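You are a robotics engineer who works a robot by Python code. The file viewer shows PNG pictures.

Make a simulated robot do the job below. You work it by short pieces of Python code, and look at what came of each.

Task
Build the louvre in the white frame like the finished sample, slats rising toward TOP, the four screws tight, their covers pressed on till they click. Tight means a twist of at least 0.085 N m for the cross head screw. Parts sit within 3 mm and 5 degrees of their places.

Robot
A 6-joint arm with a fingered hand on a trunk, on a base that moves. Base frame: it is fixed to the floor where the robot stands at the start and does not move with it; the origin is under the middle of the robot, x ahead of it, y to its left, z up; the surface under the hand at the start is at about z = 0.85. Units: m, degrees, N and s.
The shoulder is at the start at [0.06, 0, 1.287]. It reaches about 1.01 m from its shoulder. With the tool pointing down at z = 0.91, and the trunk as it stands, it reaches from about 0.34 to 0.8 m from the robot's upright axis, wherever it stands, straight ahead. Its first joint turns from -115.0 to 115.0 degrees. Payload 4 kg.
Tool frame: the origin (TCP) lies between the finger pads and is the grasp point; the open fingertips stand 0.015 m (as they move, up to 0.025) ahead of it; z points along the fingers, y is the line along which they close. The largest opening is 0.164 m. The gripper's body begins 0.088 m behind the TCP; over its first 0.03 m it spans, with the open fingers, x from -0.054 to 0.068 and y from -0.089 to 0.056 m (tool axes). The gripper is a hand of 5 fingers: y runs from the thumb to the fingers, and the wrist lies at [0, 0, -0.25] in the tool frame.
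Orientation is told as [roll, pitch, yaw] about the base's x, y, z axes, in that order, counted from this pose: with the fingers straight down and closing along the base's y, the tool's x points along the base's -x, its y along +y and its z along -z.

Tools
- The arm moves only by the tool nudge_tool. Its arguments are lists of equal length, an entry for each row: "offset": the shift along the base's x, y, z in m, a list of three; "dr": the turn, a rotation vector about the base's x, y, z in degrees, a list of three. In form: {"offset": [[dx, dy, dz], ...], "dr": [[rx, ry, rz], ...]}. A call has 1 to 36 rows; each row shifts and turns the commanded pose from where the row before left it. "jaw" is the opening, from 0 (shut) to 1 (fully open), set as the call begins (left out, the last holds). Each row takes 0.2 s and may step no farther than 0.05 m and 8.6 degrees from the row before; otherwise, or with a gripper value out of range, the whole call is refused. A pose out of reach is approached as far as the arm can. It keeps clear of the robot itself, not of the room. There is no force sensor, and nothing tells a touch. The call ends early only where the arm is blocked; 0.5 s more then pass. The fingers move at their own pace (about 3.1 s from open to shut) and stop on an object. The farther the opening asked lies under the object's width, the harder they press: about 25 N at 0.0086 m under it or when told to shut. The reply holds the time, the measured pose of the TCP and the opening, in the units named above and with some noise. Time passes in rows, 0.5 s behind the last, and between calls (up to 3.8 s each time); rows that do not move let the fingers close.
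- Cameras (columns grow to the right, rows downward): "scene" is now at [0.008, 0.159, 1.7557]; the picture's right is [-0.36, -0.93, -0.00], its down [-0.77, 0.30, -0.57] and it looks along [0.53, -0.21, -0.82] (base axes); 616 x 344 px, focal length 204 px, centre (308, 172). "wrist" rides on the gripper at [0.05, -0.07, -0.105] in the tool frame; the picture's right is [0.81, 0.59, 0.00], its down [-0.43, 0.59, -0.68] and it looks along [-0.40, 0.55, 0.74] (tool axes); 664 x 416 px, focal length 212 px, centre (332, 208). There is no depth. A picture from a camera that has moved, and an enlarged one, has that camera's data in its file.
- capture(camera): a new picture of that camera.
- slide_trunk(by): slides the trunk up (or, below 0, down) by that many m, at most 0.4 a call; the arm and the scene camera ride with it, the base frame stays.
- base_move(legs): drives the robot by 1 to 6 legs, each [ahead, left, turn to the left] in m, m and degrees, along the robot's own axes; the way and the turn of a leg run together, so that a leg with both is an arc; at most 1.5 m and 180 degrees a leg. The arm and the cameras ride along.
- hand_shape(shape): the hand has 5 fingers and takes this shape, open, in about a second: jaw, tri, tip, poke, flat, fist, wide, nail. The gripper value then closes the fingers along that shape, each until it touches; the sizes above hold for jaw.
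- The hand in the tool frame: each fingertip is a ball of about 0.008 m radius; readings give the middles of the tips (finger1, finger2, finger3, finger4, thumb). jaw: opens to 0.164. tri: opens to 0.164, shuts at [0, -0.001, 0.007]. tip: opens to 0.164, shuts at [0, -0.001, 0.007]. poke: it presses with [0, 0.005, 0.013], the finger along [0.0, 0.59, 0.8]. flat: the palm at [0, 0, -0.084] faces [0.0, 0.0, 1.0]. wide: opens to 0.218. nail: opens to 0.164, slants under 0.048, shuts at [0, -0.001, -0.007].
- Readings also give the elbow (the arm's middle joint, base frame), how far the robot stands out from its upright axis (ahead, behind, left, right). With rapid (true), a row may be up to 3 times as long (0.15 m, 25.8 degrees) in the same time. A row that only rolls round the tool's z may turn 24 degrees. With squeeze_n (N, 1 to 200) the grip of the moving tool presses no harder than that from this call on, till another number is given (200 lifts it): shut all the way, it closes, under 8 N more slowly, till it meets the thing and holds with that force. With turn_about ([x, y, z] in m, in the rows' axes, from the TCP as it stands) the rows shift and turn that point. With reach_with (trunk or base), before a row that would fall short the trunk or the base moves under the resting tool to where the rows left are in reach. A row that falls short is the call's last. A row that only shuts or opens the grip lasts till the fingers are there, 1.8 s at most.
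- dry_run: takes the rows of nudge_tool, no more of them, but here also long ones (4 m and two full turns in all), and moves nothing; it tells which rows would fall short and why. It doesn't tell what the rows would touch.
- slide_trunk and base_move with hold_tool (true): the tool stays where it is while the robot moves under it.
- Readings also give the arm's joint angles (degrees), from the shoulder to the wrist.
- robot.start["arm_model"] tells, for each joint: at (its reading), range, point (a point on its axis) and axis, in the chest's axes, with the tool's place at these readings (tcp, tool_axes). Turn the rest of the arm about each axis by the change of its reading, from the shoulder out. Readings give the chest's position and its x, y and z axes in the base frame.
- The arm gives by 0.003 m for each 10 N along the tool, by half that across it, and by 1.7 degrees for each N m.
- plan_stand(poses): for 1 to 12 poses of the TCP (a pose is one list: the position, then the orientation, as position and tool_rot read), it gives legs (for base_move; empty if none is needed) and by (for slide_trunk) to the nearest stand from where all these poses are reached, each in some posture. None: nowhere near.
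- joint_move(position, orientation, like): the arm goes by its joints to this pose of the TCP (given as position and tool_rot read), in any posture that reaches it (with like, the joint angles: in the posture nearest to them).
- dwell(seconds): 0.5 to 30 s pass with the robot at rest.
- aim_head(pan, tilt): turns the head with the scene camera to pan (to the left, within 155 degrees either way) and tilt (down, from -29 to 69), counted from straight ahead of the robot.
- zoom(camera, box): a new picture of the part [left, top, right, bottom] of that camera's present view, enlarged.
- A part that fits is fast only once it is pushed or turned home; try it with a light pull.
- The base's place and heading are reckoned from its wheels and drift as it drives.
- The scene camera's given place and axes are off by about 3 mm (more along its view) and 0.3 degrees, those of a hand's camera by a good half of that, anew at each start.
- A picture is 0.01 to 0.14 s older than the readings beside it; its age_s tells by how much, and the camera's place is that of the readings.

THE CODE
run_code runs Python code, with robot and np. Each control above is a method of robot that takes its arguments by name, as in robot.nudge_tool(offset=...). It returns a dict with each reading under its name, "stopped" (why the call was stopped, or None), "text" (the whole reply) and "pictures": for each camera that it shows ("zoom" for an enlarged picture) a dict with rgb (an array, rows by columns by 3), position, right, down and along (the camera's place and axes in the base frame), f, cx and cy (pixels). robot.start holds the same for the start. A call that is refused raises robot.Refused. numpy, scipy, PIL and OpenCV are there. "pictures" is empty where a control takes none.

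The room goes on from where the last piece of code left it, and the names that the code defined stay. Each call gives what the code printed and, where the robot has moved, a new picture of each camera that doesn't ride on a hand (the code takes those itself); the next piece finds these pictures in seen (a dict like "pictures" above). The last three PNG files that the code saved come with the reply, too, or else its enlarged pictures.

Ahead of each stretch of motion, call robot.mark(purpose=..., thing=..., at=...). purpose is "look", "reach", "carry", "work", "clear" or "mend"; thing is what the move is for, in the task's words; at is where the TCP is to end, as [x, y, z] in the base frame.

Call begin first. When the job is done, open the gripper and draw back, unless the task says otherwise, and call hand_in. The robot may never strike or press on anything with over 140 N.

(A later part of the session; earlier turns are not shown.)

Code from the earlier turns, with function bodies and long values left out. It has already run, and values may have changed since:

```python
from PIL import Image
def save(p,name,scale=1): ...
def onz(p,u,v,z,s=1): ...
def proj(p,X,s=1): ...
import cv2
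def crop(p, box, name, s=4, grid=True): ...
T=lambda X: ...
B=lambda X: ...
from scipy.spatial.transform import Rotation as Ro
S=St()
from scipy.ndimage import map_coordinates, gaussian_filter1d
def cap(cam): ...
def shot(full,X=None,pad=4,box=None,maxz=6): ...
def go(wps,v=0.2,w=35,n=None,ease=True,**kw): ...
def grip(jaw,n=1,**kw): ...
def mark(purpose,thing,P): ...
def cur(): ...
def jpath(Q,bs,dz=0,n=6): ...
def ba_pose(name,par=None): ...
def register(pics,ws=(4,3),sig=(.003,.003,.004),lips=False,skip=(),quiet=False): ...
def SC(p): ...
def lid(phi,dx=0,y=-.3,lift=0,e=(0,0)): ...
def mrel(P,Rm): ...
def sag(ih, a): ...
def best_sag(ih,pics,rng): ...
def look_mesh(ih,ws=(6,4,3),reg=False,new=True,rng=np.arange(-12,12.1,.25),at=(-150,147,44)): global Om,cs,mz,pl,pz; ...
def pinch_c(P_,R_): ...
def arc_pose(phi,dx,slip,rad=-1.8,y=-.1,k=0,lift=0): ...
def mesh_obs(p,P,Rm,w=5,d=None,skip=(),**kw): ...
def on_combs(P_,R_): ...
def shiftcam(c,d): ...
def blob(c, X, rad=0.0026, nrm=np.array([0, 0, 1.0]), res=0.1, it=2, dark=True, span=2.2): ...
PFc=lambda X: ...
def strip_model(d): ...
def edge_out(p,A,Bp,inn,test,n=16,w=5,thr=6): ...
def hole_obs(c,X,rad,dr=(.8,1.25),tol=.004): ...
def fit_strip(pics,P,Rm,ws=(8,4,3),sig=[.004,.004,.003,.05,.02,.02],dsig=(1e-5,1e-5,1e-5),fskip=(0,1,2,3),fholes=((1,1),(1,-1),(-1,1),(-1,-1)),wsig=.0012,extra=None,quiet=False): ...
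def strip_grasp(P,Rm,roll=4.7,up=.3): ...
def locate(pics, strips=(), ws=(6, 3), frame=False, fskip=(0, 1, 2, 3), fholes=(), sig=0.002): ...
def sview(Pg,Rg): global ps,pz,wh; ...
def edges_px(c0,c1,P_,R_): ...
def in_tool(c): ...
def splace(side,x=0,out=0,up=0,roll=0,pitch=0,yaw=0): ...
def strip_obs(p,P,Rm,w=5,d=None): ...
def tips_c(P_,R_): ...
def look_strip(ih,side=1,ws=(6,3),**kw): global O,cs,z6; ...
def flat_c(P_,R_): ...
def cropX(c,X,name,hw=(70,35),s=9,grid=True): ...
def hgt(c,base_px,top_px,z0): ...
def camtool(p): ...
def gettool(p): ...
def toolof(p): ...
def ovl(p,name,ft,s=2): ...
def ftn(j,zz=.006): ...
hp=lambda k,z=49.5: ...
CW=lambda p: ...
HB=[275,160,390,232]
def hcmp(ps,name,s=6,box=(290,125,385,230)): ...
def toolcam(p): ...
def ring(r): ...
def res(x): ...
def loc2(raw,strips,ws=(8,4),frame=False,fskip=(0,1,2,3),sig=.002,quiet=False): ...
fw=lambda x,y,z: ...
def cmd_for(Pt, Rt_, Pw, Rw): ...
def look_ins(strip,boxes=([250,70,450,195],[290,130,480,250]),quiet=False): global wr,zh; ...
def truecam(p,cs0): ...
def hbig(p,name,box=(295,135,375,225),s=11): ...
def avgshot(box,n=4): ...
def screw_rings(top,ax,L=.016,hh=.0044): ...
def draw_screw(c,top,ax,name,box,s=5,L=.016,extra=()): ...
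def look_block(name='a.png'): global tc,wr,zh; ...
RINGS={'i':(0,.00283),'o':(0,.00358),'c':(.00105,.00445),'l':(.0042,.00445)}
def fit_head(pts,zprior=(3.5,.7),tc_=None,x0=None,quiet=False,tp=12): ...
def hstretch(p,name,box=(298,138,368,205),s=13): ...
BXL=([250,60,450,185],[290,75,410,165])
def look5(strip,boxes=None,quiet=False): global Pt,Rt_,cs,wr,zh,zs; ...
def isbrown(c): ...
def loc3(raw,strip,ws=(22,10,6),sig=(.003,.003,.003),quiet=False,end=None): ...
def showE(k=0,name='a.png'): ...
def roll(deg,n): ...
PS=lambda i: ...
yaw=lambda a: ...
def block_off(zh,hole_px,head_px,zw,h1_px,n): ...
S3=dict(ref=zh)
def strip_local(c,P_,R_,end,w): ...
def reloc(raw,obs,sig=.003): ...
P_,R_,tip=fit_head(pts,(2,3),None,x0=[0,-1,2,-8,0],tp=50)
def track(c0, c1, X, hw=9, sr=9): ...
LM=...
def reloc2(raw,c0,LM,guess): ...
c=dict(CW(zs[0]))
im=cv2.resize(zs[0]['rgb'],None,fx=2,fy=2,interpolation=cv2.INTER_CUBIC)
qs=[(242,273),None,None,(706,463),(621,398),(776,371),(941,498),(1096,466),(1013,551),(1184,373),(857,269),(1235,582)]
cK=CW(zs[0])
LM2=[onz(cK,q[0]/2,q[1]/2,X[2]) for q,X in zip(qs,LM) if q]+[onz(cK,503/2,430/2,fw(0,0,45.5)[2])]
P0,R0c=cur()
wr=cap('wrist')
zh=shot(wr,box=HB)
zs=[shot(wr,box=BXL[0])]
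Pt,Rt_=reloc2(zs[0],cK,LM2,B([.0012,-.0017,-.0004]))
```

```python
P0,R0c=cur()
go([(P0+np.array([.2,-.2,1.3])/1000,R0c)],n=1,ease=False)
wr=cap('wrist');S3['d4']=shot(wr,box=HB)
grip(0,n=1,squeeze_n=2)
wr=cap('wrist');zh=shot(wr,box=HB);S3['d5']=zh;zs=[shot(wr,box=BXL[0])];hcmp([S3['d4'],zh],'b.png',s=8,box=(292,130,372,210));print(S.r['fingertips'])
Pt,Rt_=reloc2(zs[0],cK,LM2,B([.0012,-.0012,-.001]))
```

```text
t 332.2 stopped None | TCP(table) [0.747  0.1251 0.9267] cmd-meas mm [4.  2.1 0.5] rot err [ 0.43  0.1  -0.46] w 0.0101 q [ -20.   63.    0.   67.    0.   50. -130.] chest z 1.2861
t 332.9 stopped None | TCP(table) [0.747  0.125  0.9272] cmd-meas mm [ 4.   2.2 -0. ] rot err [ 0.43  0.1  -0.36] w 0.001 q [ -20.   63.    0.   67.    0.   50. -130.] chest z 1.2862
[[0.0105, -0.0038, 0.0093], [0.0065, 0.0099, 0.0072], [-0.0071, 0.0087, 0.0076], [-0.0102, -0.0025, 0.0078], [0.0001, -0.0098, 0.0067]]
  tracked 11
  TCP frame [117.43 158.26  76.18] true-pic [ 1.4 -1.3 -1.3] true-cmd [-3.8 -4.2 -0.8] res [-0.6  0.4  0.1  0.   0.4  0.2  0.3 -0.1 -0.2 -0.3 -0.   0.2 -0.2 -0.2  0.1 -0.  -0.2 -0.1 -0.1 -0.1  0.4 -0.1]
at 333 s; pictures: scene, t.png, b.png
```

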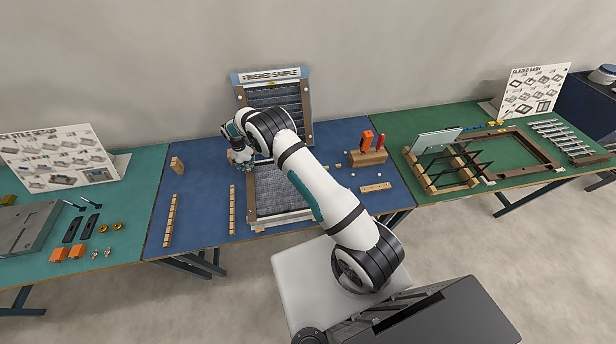

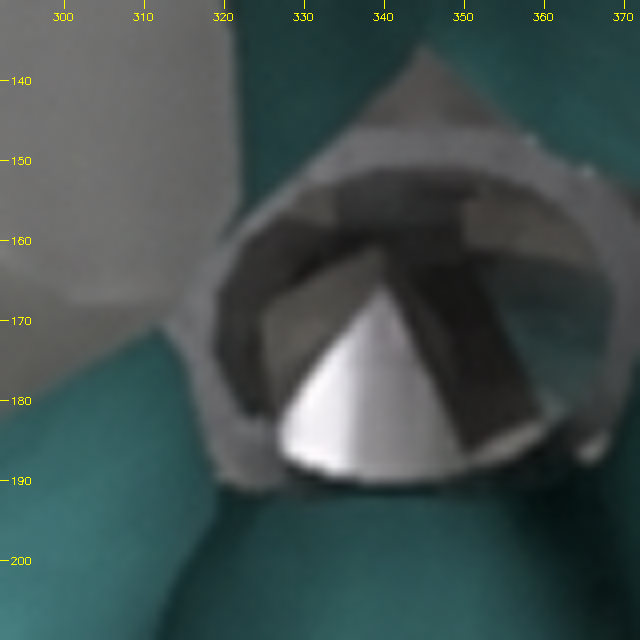

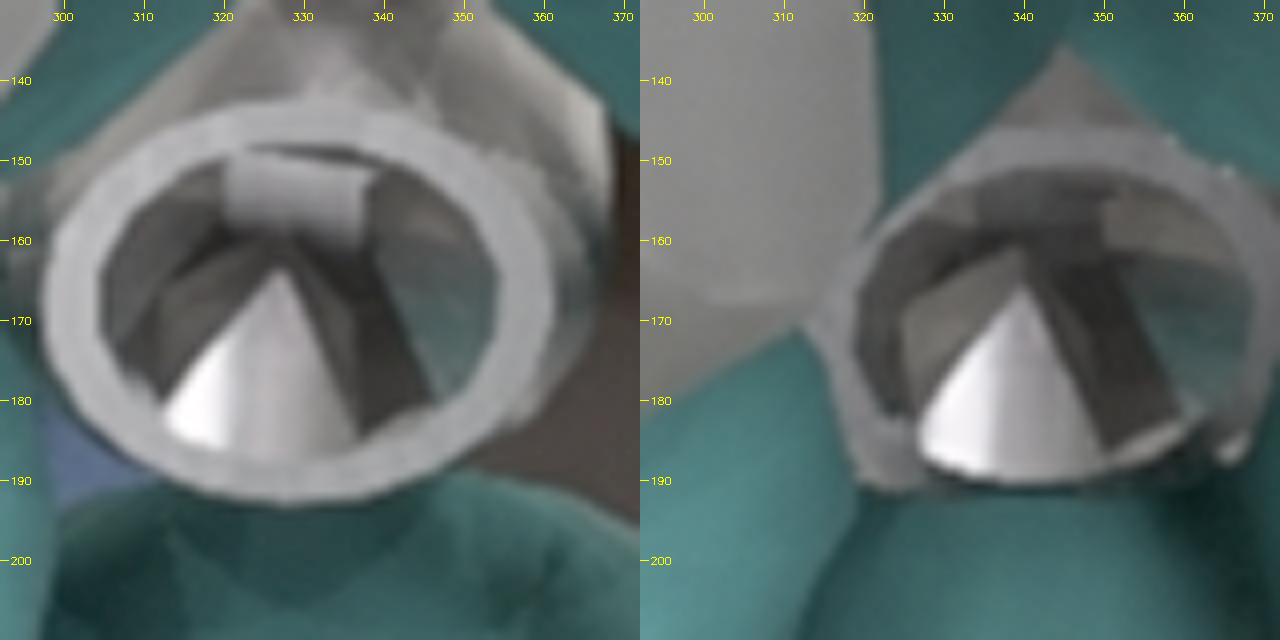

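```python
TG=(120.1,157.95);topT=np.array([.00053,.00106,.0058]);tipT=np.array([-.00082,-.00109,.026])
def upright(Rt_,topT,tipT,k=.85):
    a=Rt_@(tipT-topT);a/=np.linalg.norm(a);v=np.cross(a,[0,0,-1.]);return Ro.from_rotvec(v*k).as_matrix()@Rt_
Rw=upright(Rt_,topT,tipT);print('tip now',PFc(Pt+Rt_@tipT))
t0=Pt+Rt_@tipT
w1=cmd_for(Pt,Rt_,t0+[0,0,.0012]-Rt_@tipT,Rt_);w2=cmd_for(Pt,Rt_,fw(*TG,51.3)-Rw@tipT,Rw)
go([w1,w2],n=5)
wr=cap('wrist');zh=shot(wr,box=HB);S3['d6']=zh;zs=[shot(wr,box=BXL[0])];hcmp([S3['d5'],zh],'b.png',s=8,box=(300,130,380,210))
Pt,Rt_=reloc2(zs[0],cK,LM2,B([.0012,-.0012,-.001]));print('tip',PFc(Pt+Rt_@tipT))
```

```text
tip now [118.73 158.65  50.18]
t 334.5 stopped None | TCP(table) [0.7504 0.1252 0.9282] cmd-meas mm [4.7 1.9 0.1] rot err [0.27 0.08 0.04] w 0.0028 q [ -19.   68.    0.   57.    2.   60. -132.] chest z 1.2861
  tracked 10
  TCP frame [121.19 158.28  76.44] true-pic [ 0.5 -1.4 -2. ] true-cmd [-4.1 -4.1 -1.6] res [-0.2  0.2 -0.7  0.3  0.4 -0.   0.4  0.4 -0.1 -0.4 -0.4 -0.4  0.4 -1.1 -0.3  0.4 -0.  -0.6  0.5  1.2]
tip [119.82 158.15  50.44]
at 335 s; pictures: scene, t.png, b.png
```

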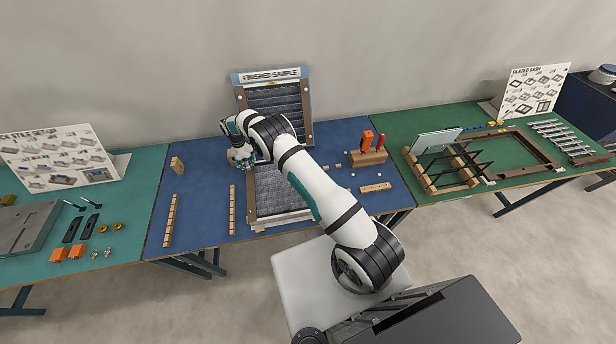

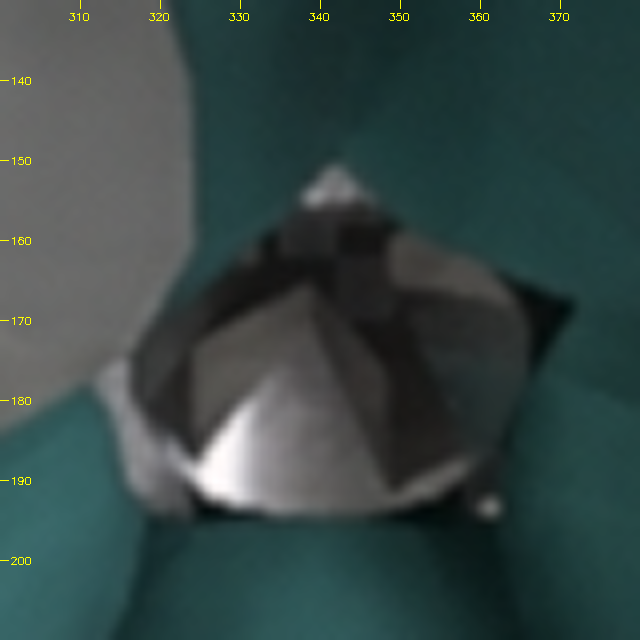

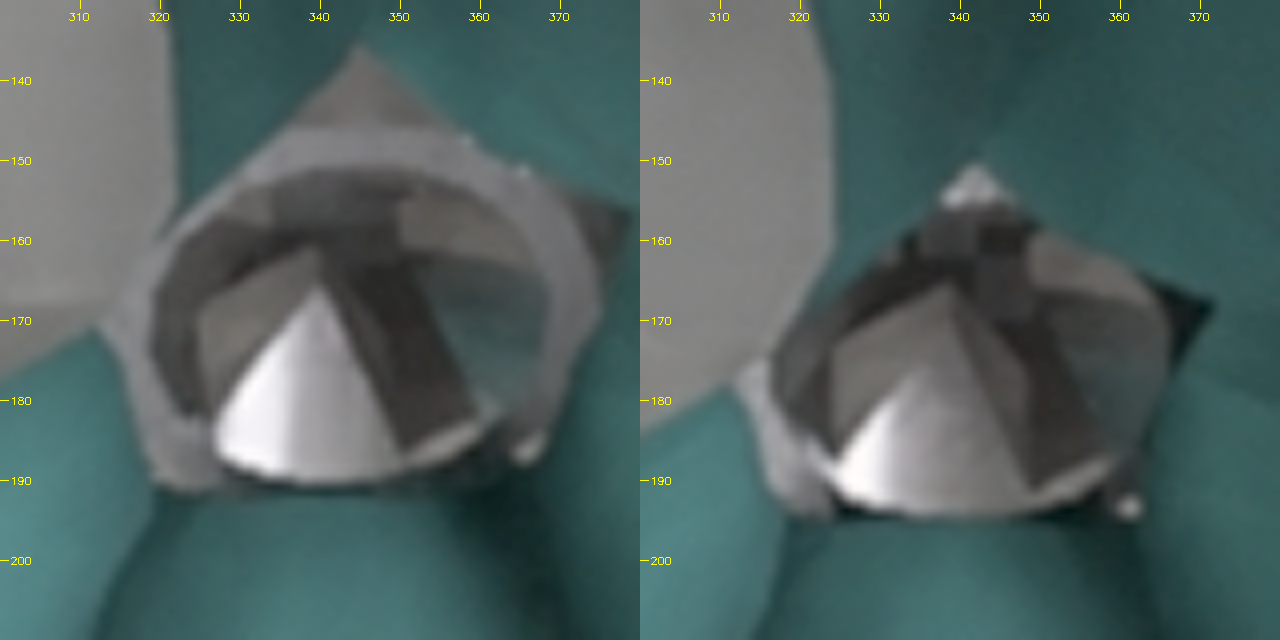

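```python
import inspect
wr=cap('wrist');save(wr,'w.png')
zs=[shot(wr,box=BXL[0])];zh=shot(wr,box=HB)
Pt,Rt_=reloc2(zs[0],cK,LM2,B([.0012,-.0012,-.001])-B([0,0,0]) if False else B([.0012,-.0012,-.001]))
print(PFc(Pt),PFc(Pt+Rt_@tipT),PFc(S.cP))
save(zs[0],'z.png')
print(RINGS)
print(B([0,0,0]),T([0,0,0]))
hbig(wr,'h.png')
```

```text
tracked 10
  TCP frame [121.19 158.28  76.45] true-pic [ 0.5 -1.4 -2. ] true-cmd [-4.1 -4.1 -1.6] res [-0.2  0.2 -0.7  0.3  0.4 -0.1  0.3  0.4 -0.1 -0.4 -0.4 -0.4  0.4 -1.1 -0.3  0.4 -0.  -0.6  0.5  1.1]
[121.19 158.28  76.45] [119.82 158.15  50.45] [125.28 162.39  78.08]
{'i': (0, 0.00283), 'o': (0, 0.00358), 'c': (0.00105, 0.00445), 'l': (0.0042, 0.00445)}
[0. 0. 0.] [0. 0. 0.]
at 335 s; pictures: z.png, t.png, h.png
```

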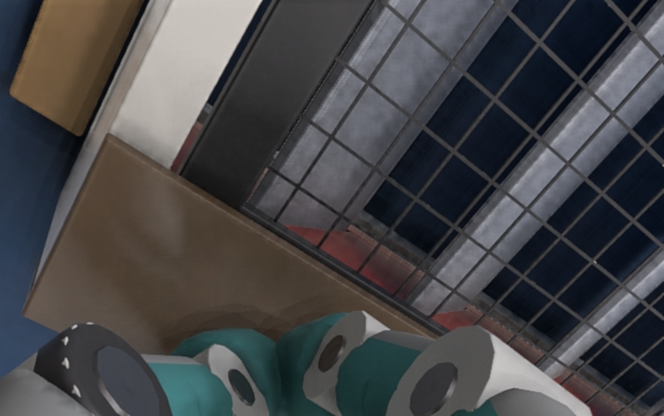

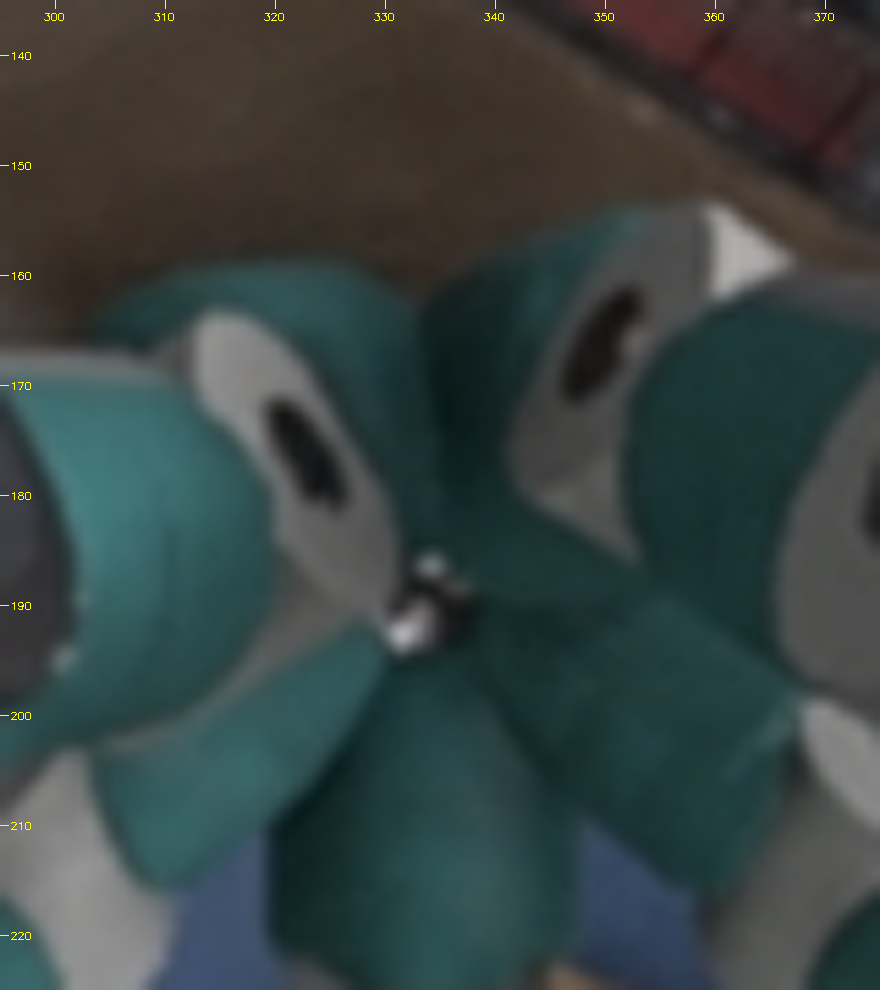

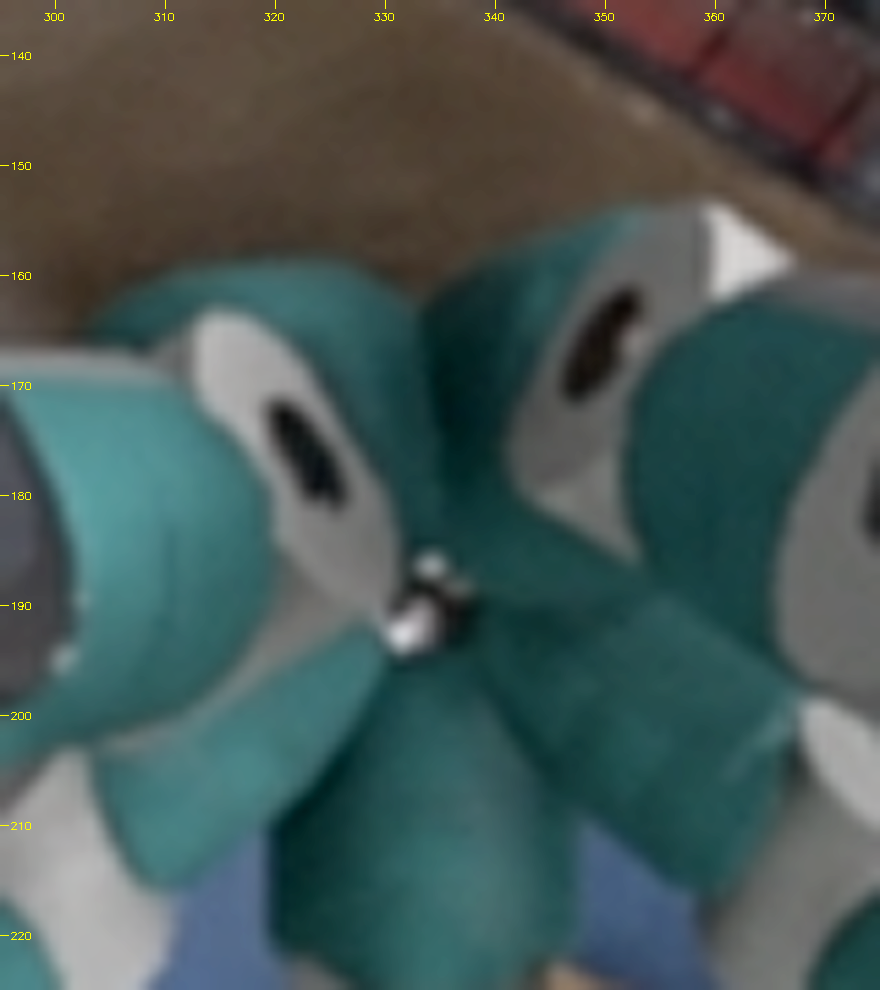

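```python
hbig(zh,'h.png');print(zh['rgb'].shape)
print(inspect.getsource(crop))
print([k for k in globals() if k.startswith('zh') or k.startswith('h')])
```

```text
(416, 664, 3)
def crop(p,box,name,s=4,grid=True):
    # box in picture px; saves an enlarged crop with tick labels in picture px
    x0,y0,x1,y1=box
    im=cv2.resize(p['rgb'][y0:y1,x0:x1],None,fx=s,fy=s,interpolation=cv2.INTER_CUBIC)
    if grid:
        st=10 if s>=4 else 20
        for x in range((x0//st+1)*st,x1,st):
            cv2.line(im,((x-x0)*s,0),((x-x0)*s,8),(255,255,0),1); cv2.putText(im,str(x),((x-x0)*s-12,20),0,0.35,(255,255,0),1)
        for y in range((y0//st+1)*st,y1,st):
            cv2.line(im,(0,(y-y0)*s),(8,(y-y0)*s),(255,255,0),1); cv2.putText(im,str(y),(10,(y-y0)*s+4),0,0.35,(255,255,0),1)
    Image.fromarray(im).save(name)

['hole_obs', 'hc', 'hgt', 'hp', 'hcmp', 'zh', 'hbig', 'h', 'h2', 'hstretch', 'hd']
at 335 s; pictures: t.png, h.png
```

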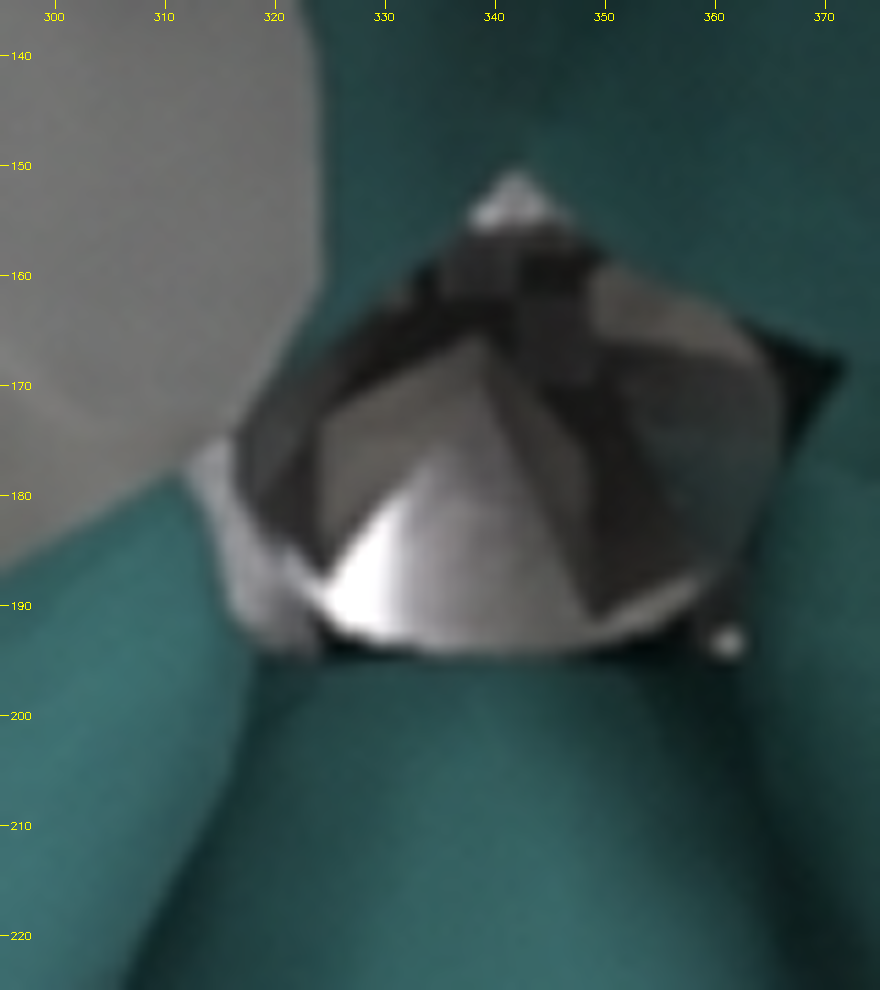

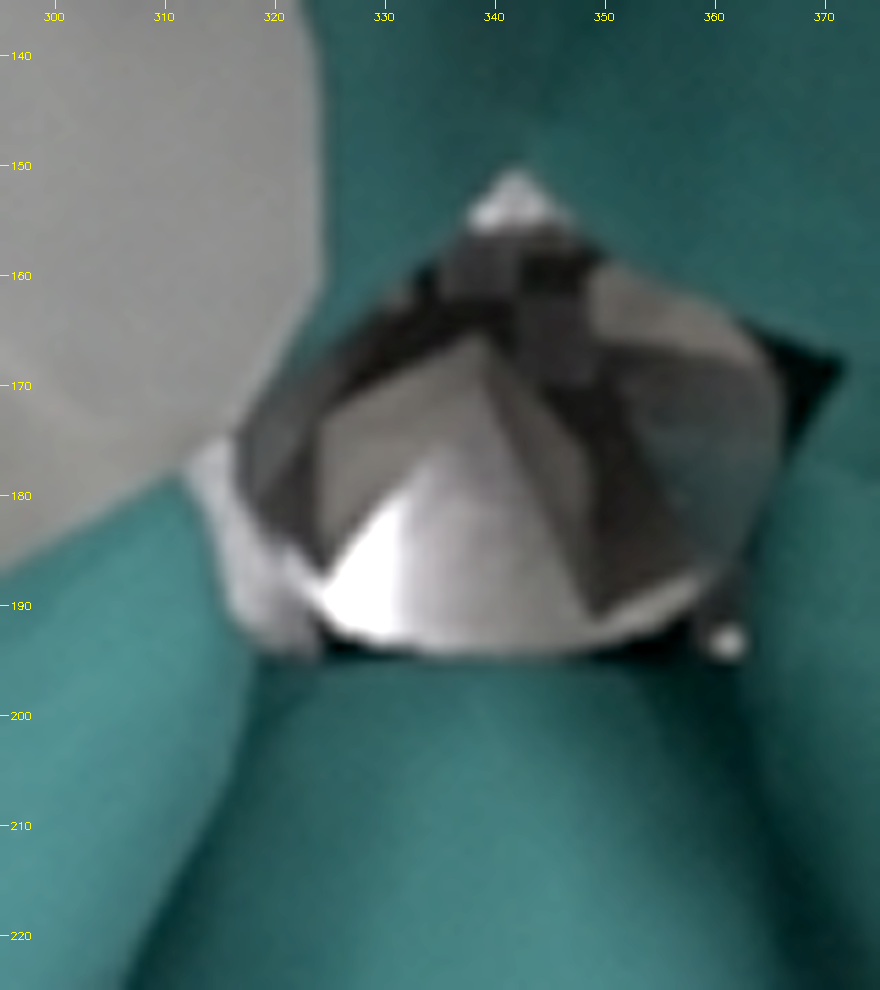

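```python
tipT=np.array([-.0005,-.0009,.0255])
tp=Pt+Rt_@tipT;print(PFc(tp))
d=fw(TG[0],TG[1],46.2)-tp
Pc,Rc=cmd_for(Pt,Rt_,Pt+d,Rt_)
mark('carry','screw',Pc)
Pm=T(S.cP+d*[1,1,.15])
go([(Pm,Rc),(Pc,Rc)],n=3)
wr=cap('wrist');zs=[shot(wr,box=BXL[0])];zh2=shot(wr,box=HB)
Pt,Rt_=reloc2(zs[0],cK,LM2,B([.0012,-.0012,-.001]));print(PFc(Pt+Rt_@tipT))
hcmp([zh,zh2],'h.png')
```

```text
[119.59 157.92  50.98]
t 335.4 stopped None | TCP(table) [0.7512 0.1245 0.9238] cmd-meas mm [ 4.4  2.6 -0.3] rot err [0.27 0.08 0.04] w 0.0023 q [ -19.   69.    0.   57.    2.   60. -132.] chest z 1.2861
  tracked 10
  TCP frame [121.63 158.    72.49] true-pic [ 0.5  0.4 -1.4] true-cmd [-4.2 -4.4 -0.8] res [-0.5 -0.  -0.3 -0.2  0.1  0.8  0.6  0.5 -0.  -0.4 -0.1 -0.3  0.  -0.5  0.6  0.8 -0.2 -0.6 -0.3 -0.3]
[120.09 157.63  47.01]
at 335 s; pictures: scene, t.png, h.png
```

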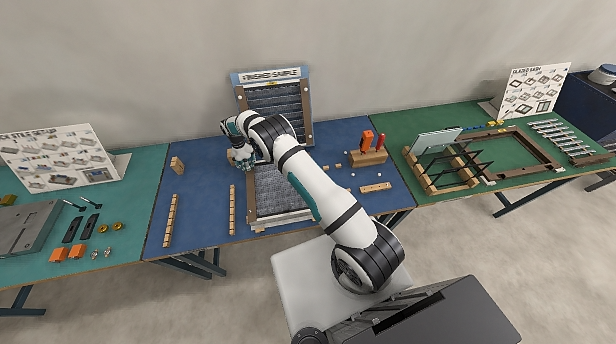

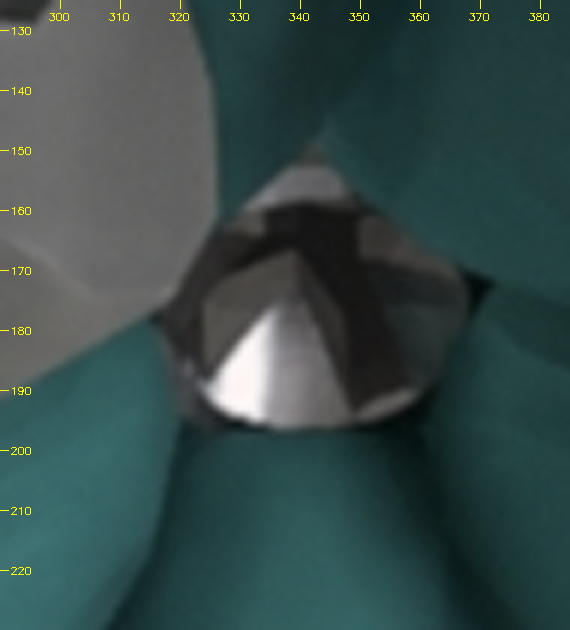

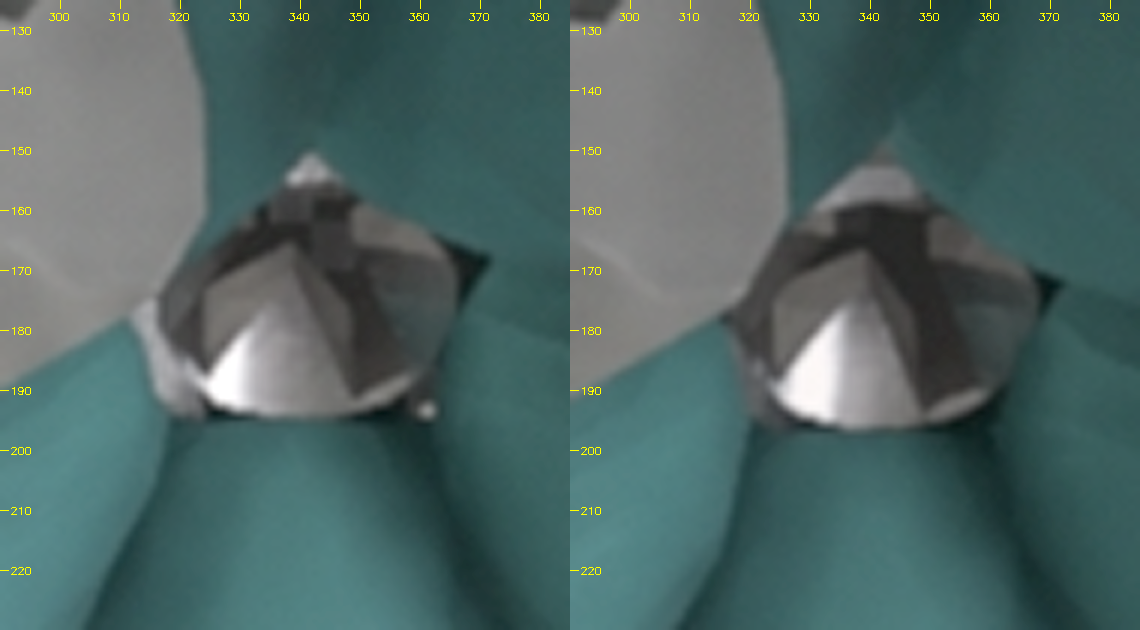

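```python
zh3=shot(wr,box=HB)
bx=(305,145,380,205)
ims=[]
for p in (zh,zh2):
    crop(p,bx,'t.png',14);a=np.array(Image.open('t.png'));ims.append(np.clip((a/255.)**.55*400-90,0,255).astype(np.uint8))
Image.fromarray(ims[0]).save('h0.png');Image.fromarray(ims[1]).save('h1.png')
save(zs[0],'z.png')
print(np.abs(zh3['rgb'].astype(float)-zh2['rgb']).mean())
```

```text
4.261613762743281
at 335 s; pictures: h0.png, h1.png, z.png
```

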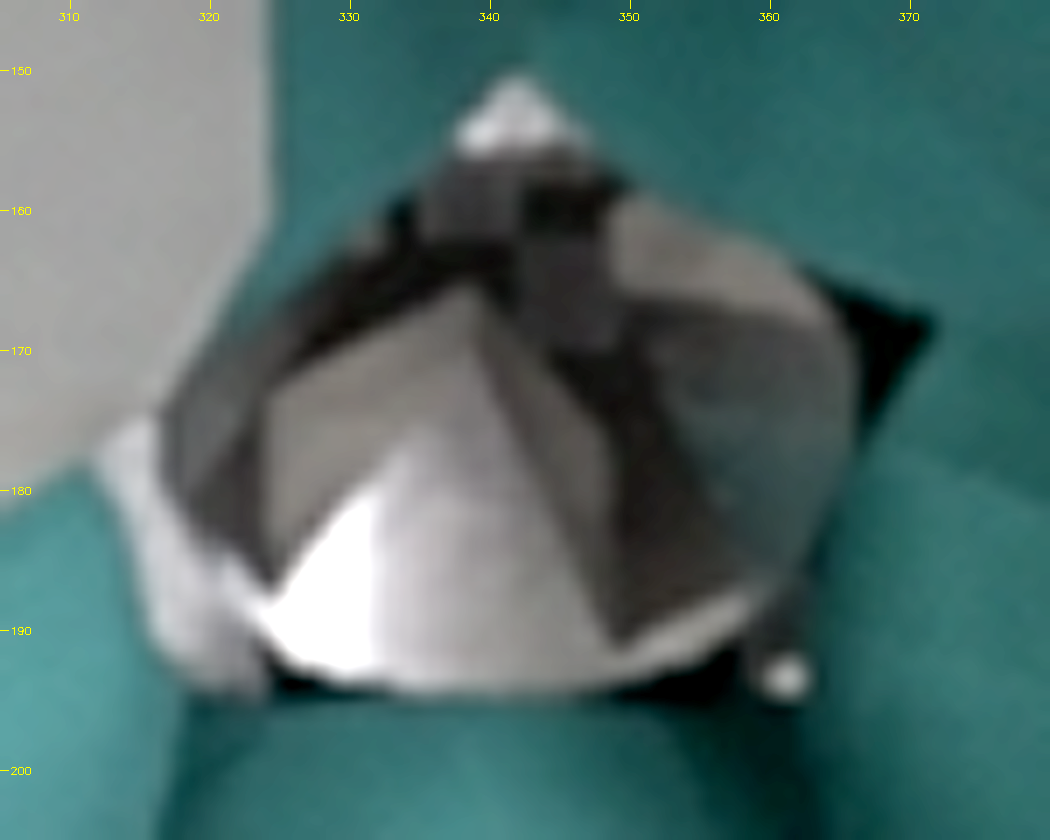

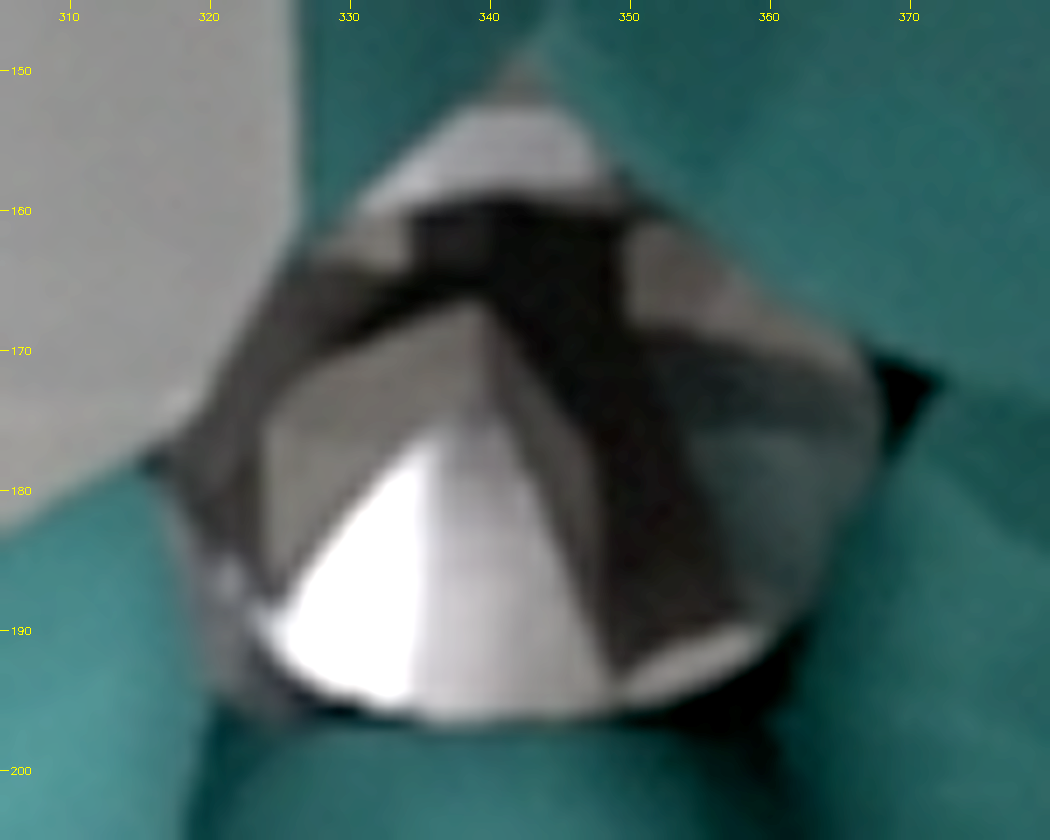

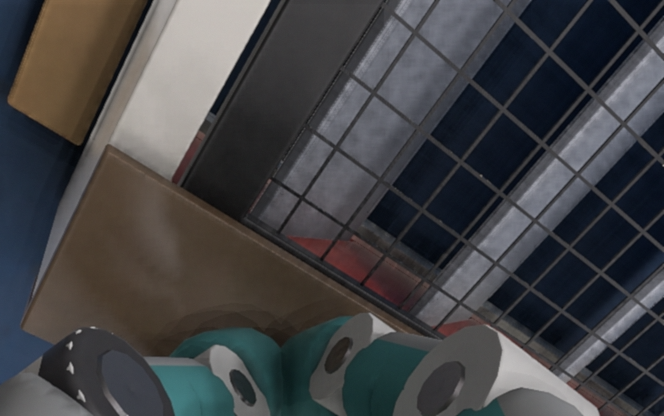

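```python
c1=CW(zs[0]);P0_,R0_=toolof(zs[0]);c1=dict(c1);c1['position']=c1['position']+(Pt-P0_)
def rect(c,x0,x1,y0,y1,z,s=12):
    xs=np.arange(x0,x1,1/s);ys=np.arange(y1,y0,-1/s);U,V=np.meshgrid(xs,ys);G=S.FP+np.stack([U,V,0*U+z],-1)@S.FRm.T/1000
    q=proj(c,G);return np.stack([map_coordinates(c['rgb'][...,k].astype(np.float32),[q[...,1]-.5,q[...,0]-.5],order=1) for k in range(3)],-1)
a=rect(cK,100,160,135,185,49.5,10);b=rect(c1,100,160,135,185,49.5,10)
im=np.hstack([a,b]);im=np.clip((im/255)**.7*300,0,255).astype(np.uint8).copy()
for o in (0,600):
    cv2.drawMarker(im,(o+int((TG[0]-100)*10),int((185-TG[1])*10)),(255,255,0),0,14,1)
Image.fromarray(im).save('r.png');save(cK,'k.png')
ov=np.stack([a.mean(2),b.mean(2),b.mean(2)],-1);Image.fromarray(cv2.resize(np.clip((ov/255)**.7*300,0,255).astype(np.uint8),None,fx=1.6,fy=1.6)).save('o.png')
```

```text
at 335 s; pictures: r.png, k.png, o.png
```

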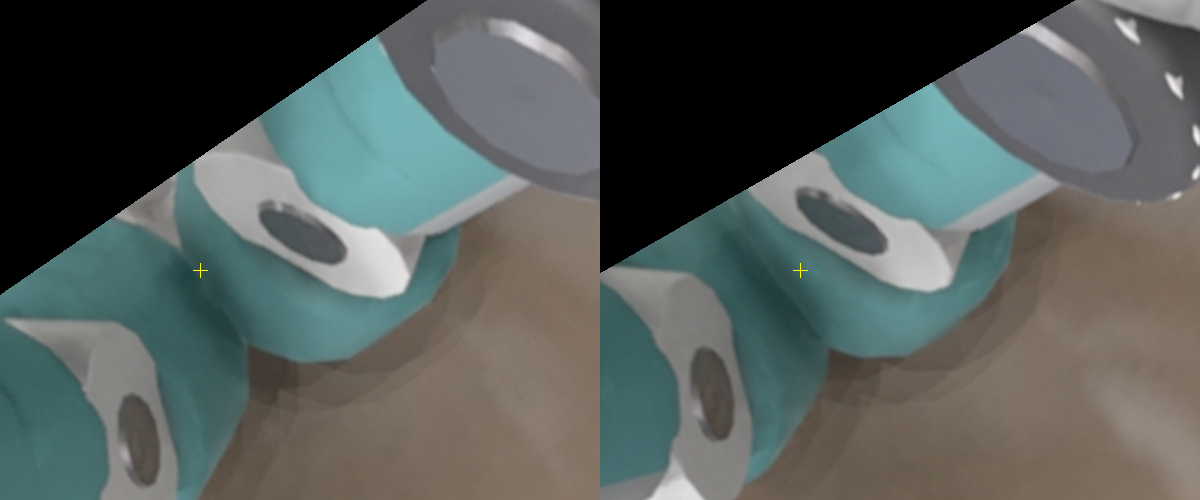

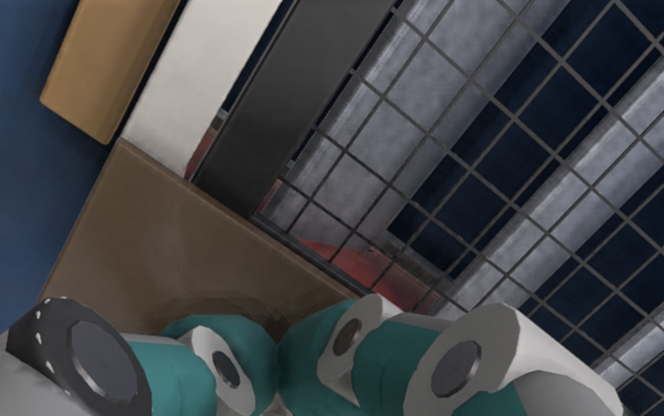

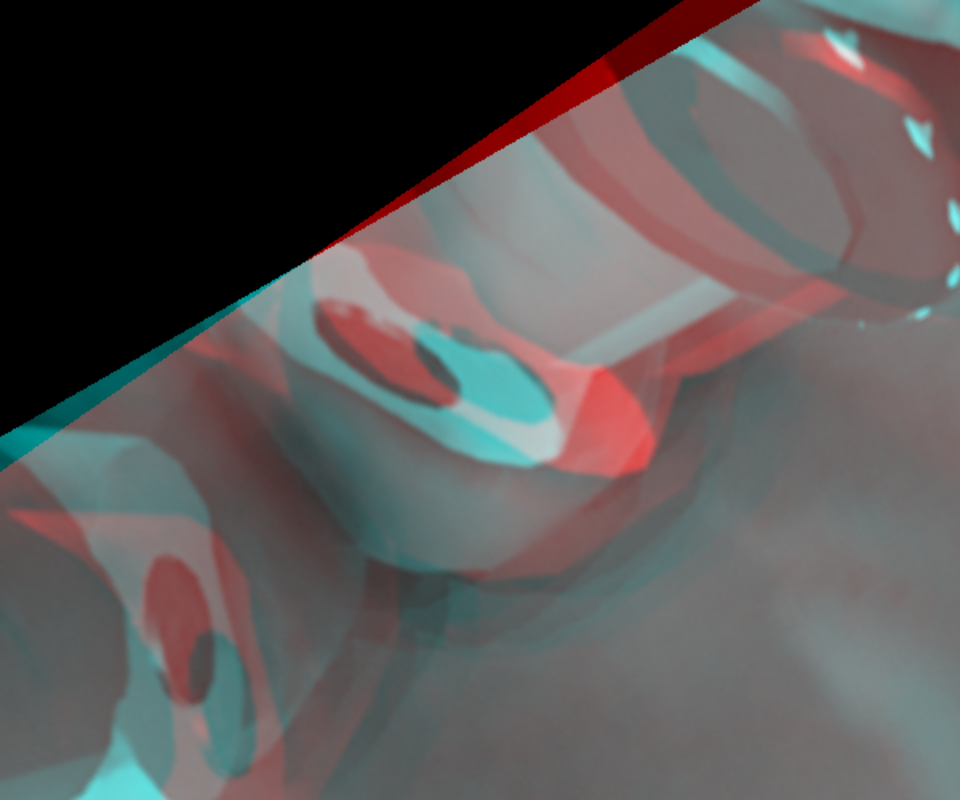

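```python
a=rect(cK,100,190,105,185,49.5,10);b=rect(c1,100,190,105,185,49.5,10)
ov=np.stack([a.mean(2),b.mean(2),b.mean(2)],-1);Image.fromarray(np.clip((ov/255)**.7*300,0,255).astype(np.uint8)).save('o.png')
print(PFc(onz(cK,121.5,138,fw(170,130,49.5)[2])),PFc(onz(c1,108,145,fw(170,130,49.5)[2])))
```

```text
[169.35 132.72  49.5 ] [169.67 132.78  49.5 ]
at 335 s; pictures: o.png
```

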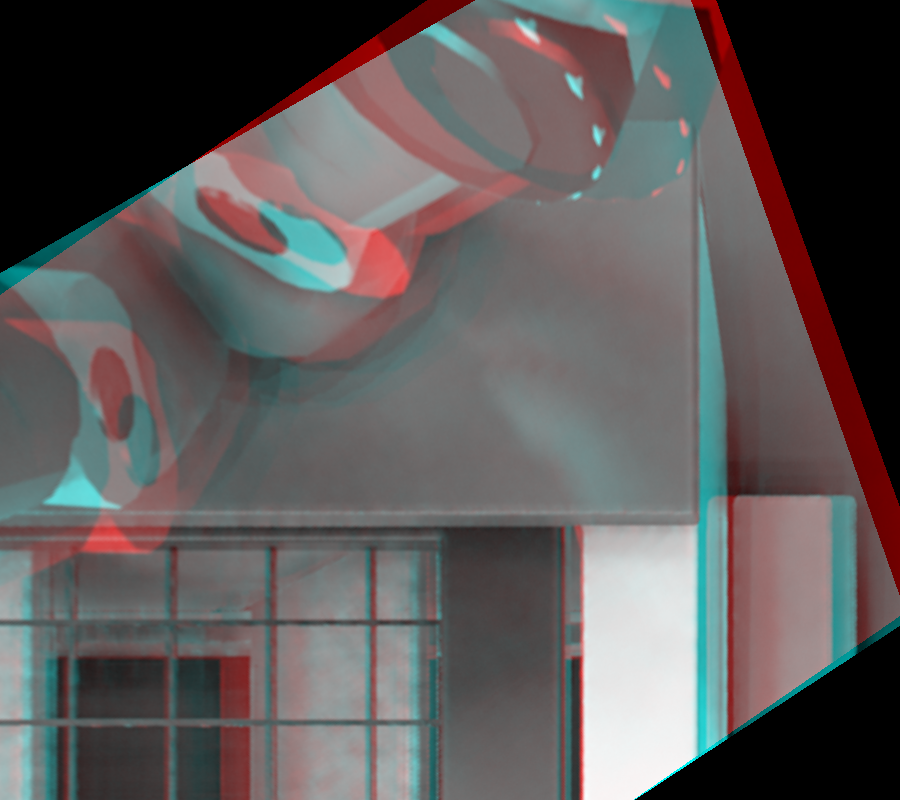

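```python
tipT=np.array([-.0002,-.0018,.0249])
tp=Pt+Rt_@tipT;print(PFc(tp))
d=fw(TG[0],TG[1],PFc(tp)[2])-tp;print(T(d)*1000)
Pc,Rc=cmd_for(Pt,Rt_,Pt+d*.8,Rt_)
go([(Pc,Rc)],n=1)
wr=cap('wrist');zs=[shot(wr,box=BXL[0])];zh3=shot(wr,box=HB)
Pt,Rt_=reloc2(zs[0],cK,LM2,B([.0012,-.0012,-.001]));print(PFc(Pt+Rt_@tipT))
def hc2(ps,name,bx=(305,145,380,205),s=8):
    ims=[]
    for p in ps:
        crop(p,bx,'t.png',s);a=np.array(Image.open('t.png'));ims.append(np.clip((a/255.)**.55*400-90,0,255).astype(np.uint8))
    Image.fromarray(np.hstack(ims)).save('t.png')
hc2([zh2,zh3],'h.png')
```

```text
[120.89 157.06  47.55]
[-0.7829  0.8977  0.0005]
t 335.6 stopped None | TCP(table) [0.751  0.1246 0.9236] cmd-meas mm [ 3.9  3.3 -0.1] rot err [0.27 0.08 0.04] w 0.0023 q [ -19.   69.    0.   57.    2.   60. -132.] chest z 1.2861
  tracked 10
  TCP frame [121.44 158.1   72.2 ] true-pic [ 0.5  0.4 -1.6] true-cmd [-3.8 -5.  -1.1] res [-0.2 -0.2 -0.4 -0.1  0.3  0.5  0.3  0.4 -0.1 -0.1 -0.2 -0.2 -0.1 -0.2  0.8  0.5 -0.1 -0.5 -0.3 -0.1]
[120.69 157.15  47.26]
at 336 s; pictures: scene, t.png
```

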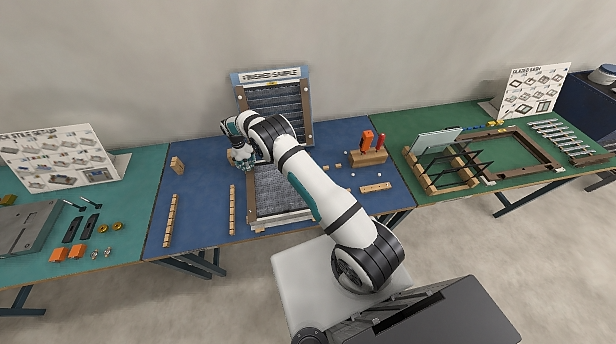

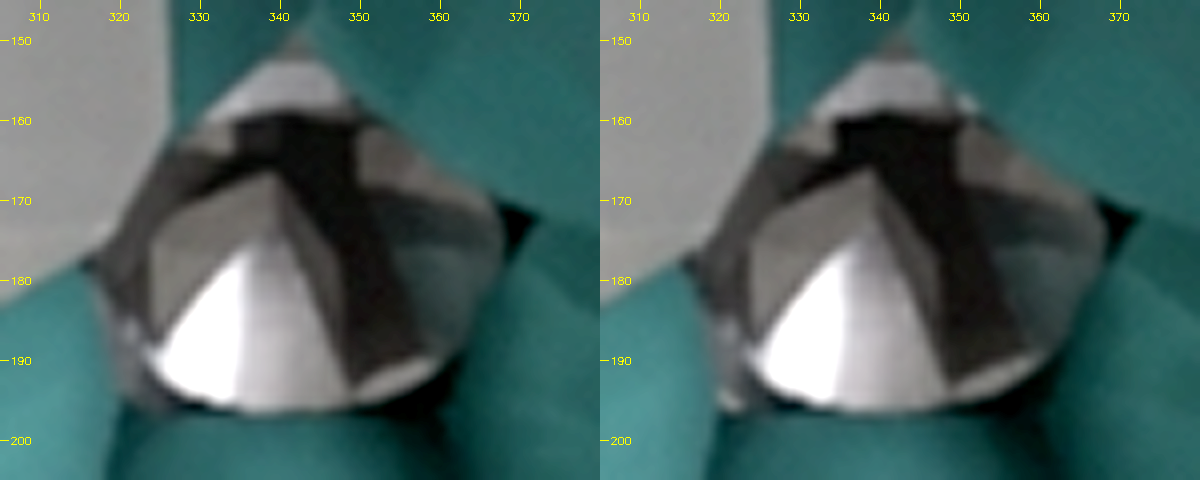

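```python
grip(.07,1)
wr=cap('wrist');zs=[shot(wr,box=BXL[0])];zh4=shot(wr,box=HB)
Pt,Rt_=reloc2(zs[0],cK,LM2,B([.0012,-.0012,-.001]))
hc2([zh3,zh4],'h.png',bx=(295,105,390,215),s=6)
```

```text
t 337.0 stopped None | TCP(table) [0.751  0.1246 0.9237] cmd-meas mm [ 3.9  3.3 -0.2] rot err [0.27 0.08 0.04] w 0.0125 q [ -19.   69.    0.   57.    2.   60. -132.] chest z 1.2861
  tracked 10
  TCP frame [121.46 158.11  72.31] true-pic [ 0.6  0.5 -1.5] true-cmd [-3.7 -5.  -1. ] res [-0.2  0.1 -0.3  0.1  0.5  0.4  0.4  0.3 -0.2  0.1 -0.2 -0.2 -0.1 -0.2  0.8  0.2 -0.2 -0.5 -0.5 -0.3]
at 337 s; pictures: scene, t.png
```

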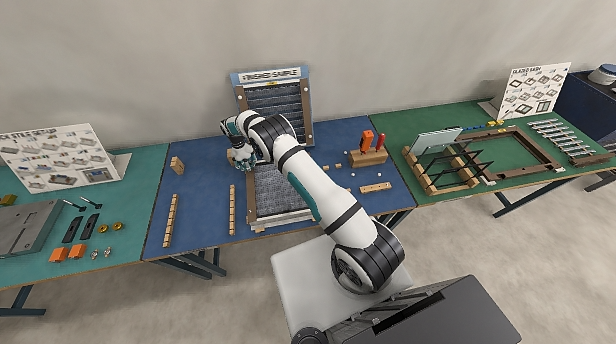

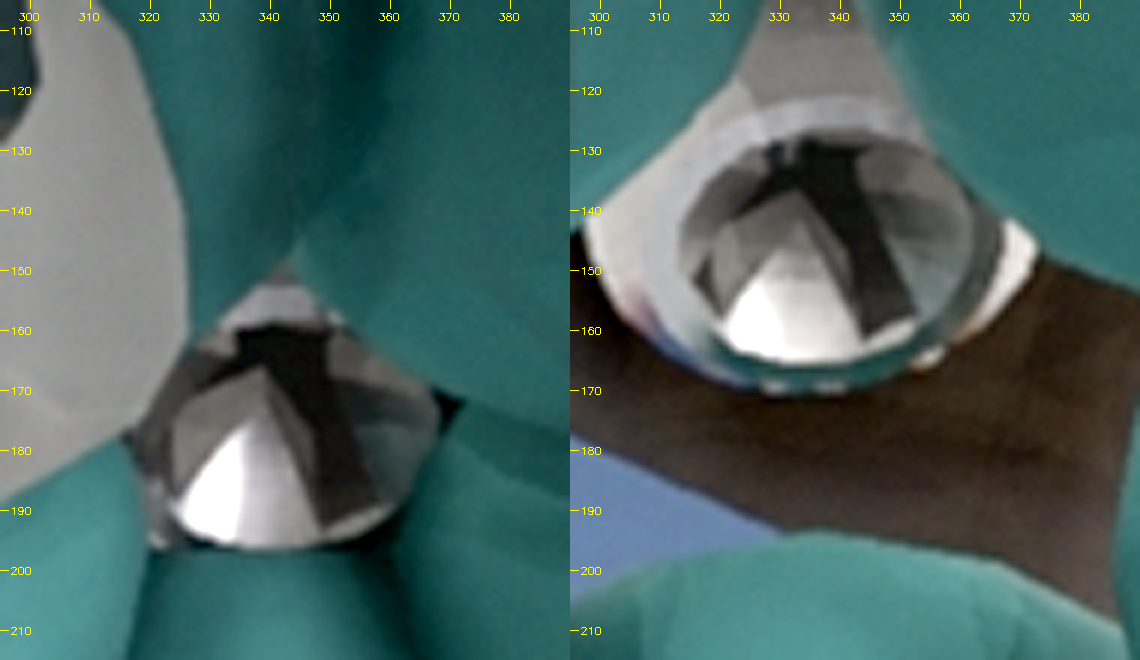

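```python
tc=toolcam(zh4)
for z in (61,62,63,64,65,66,67):
    X=Rt_.T@(fw(TG[0],TG[1],z)-Pt);print(z,(X*1000).round(1),proj(tc,X).round(1))
for zt in (7,8,9,10,11):
    X=onz(tc,337.6,146.3,zt/1000);print(zt,PFc(Pt+Rt_@X))
hbig(zh4,'h.png',box=(290,105,385,185),s=11)
```

```text
61 [ 0.   0.2 11.4] [335.6 139.3]
62 [ 0.1  0.3 10.4] [336.4 144.6]
63 [0.1 0.4 9.4] [337.3 150. ]
64 [0.2 0.5 8.4] [338.2 155.4]
65 [0.2 0.6 7.4] [339.  160.9]
66 [0.3 0.7 6.4] [339.9 166.5]
67 [0.3 0.8 5.4] [340.8 172.1]
7 [121.62 156.09  65.29]
8 [121.1  156.68  64.33]
9 [120.58 157.26  63.37]
10 [120.06 157.85  62.4 ]
11 [119.54 158.43  61.44]
at 337 s; pictures: t.png, h.png
```

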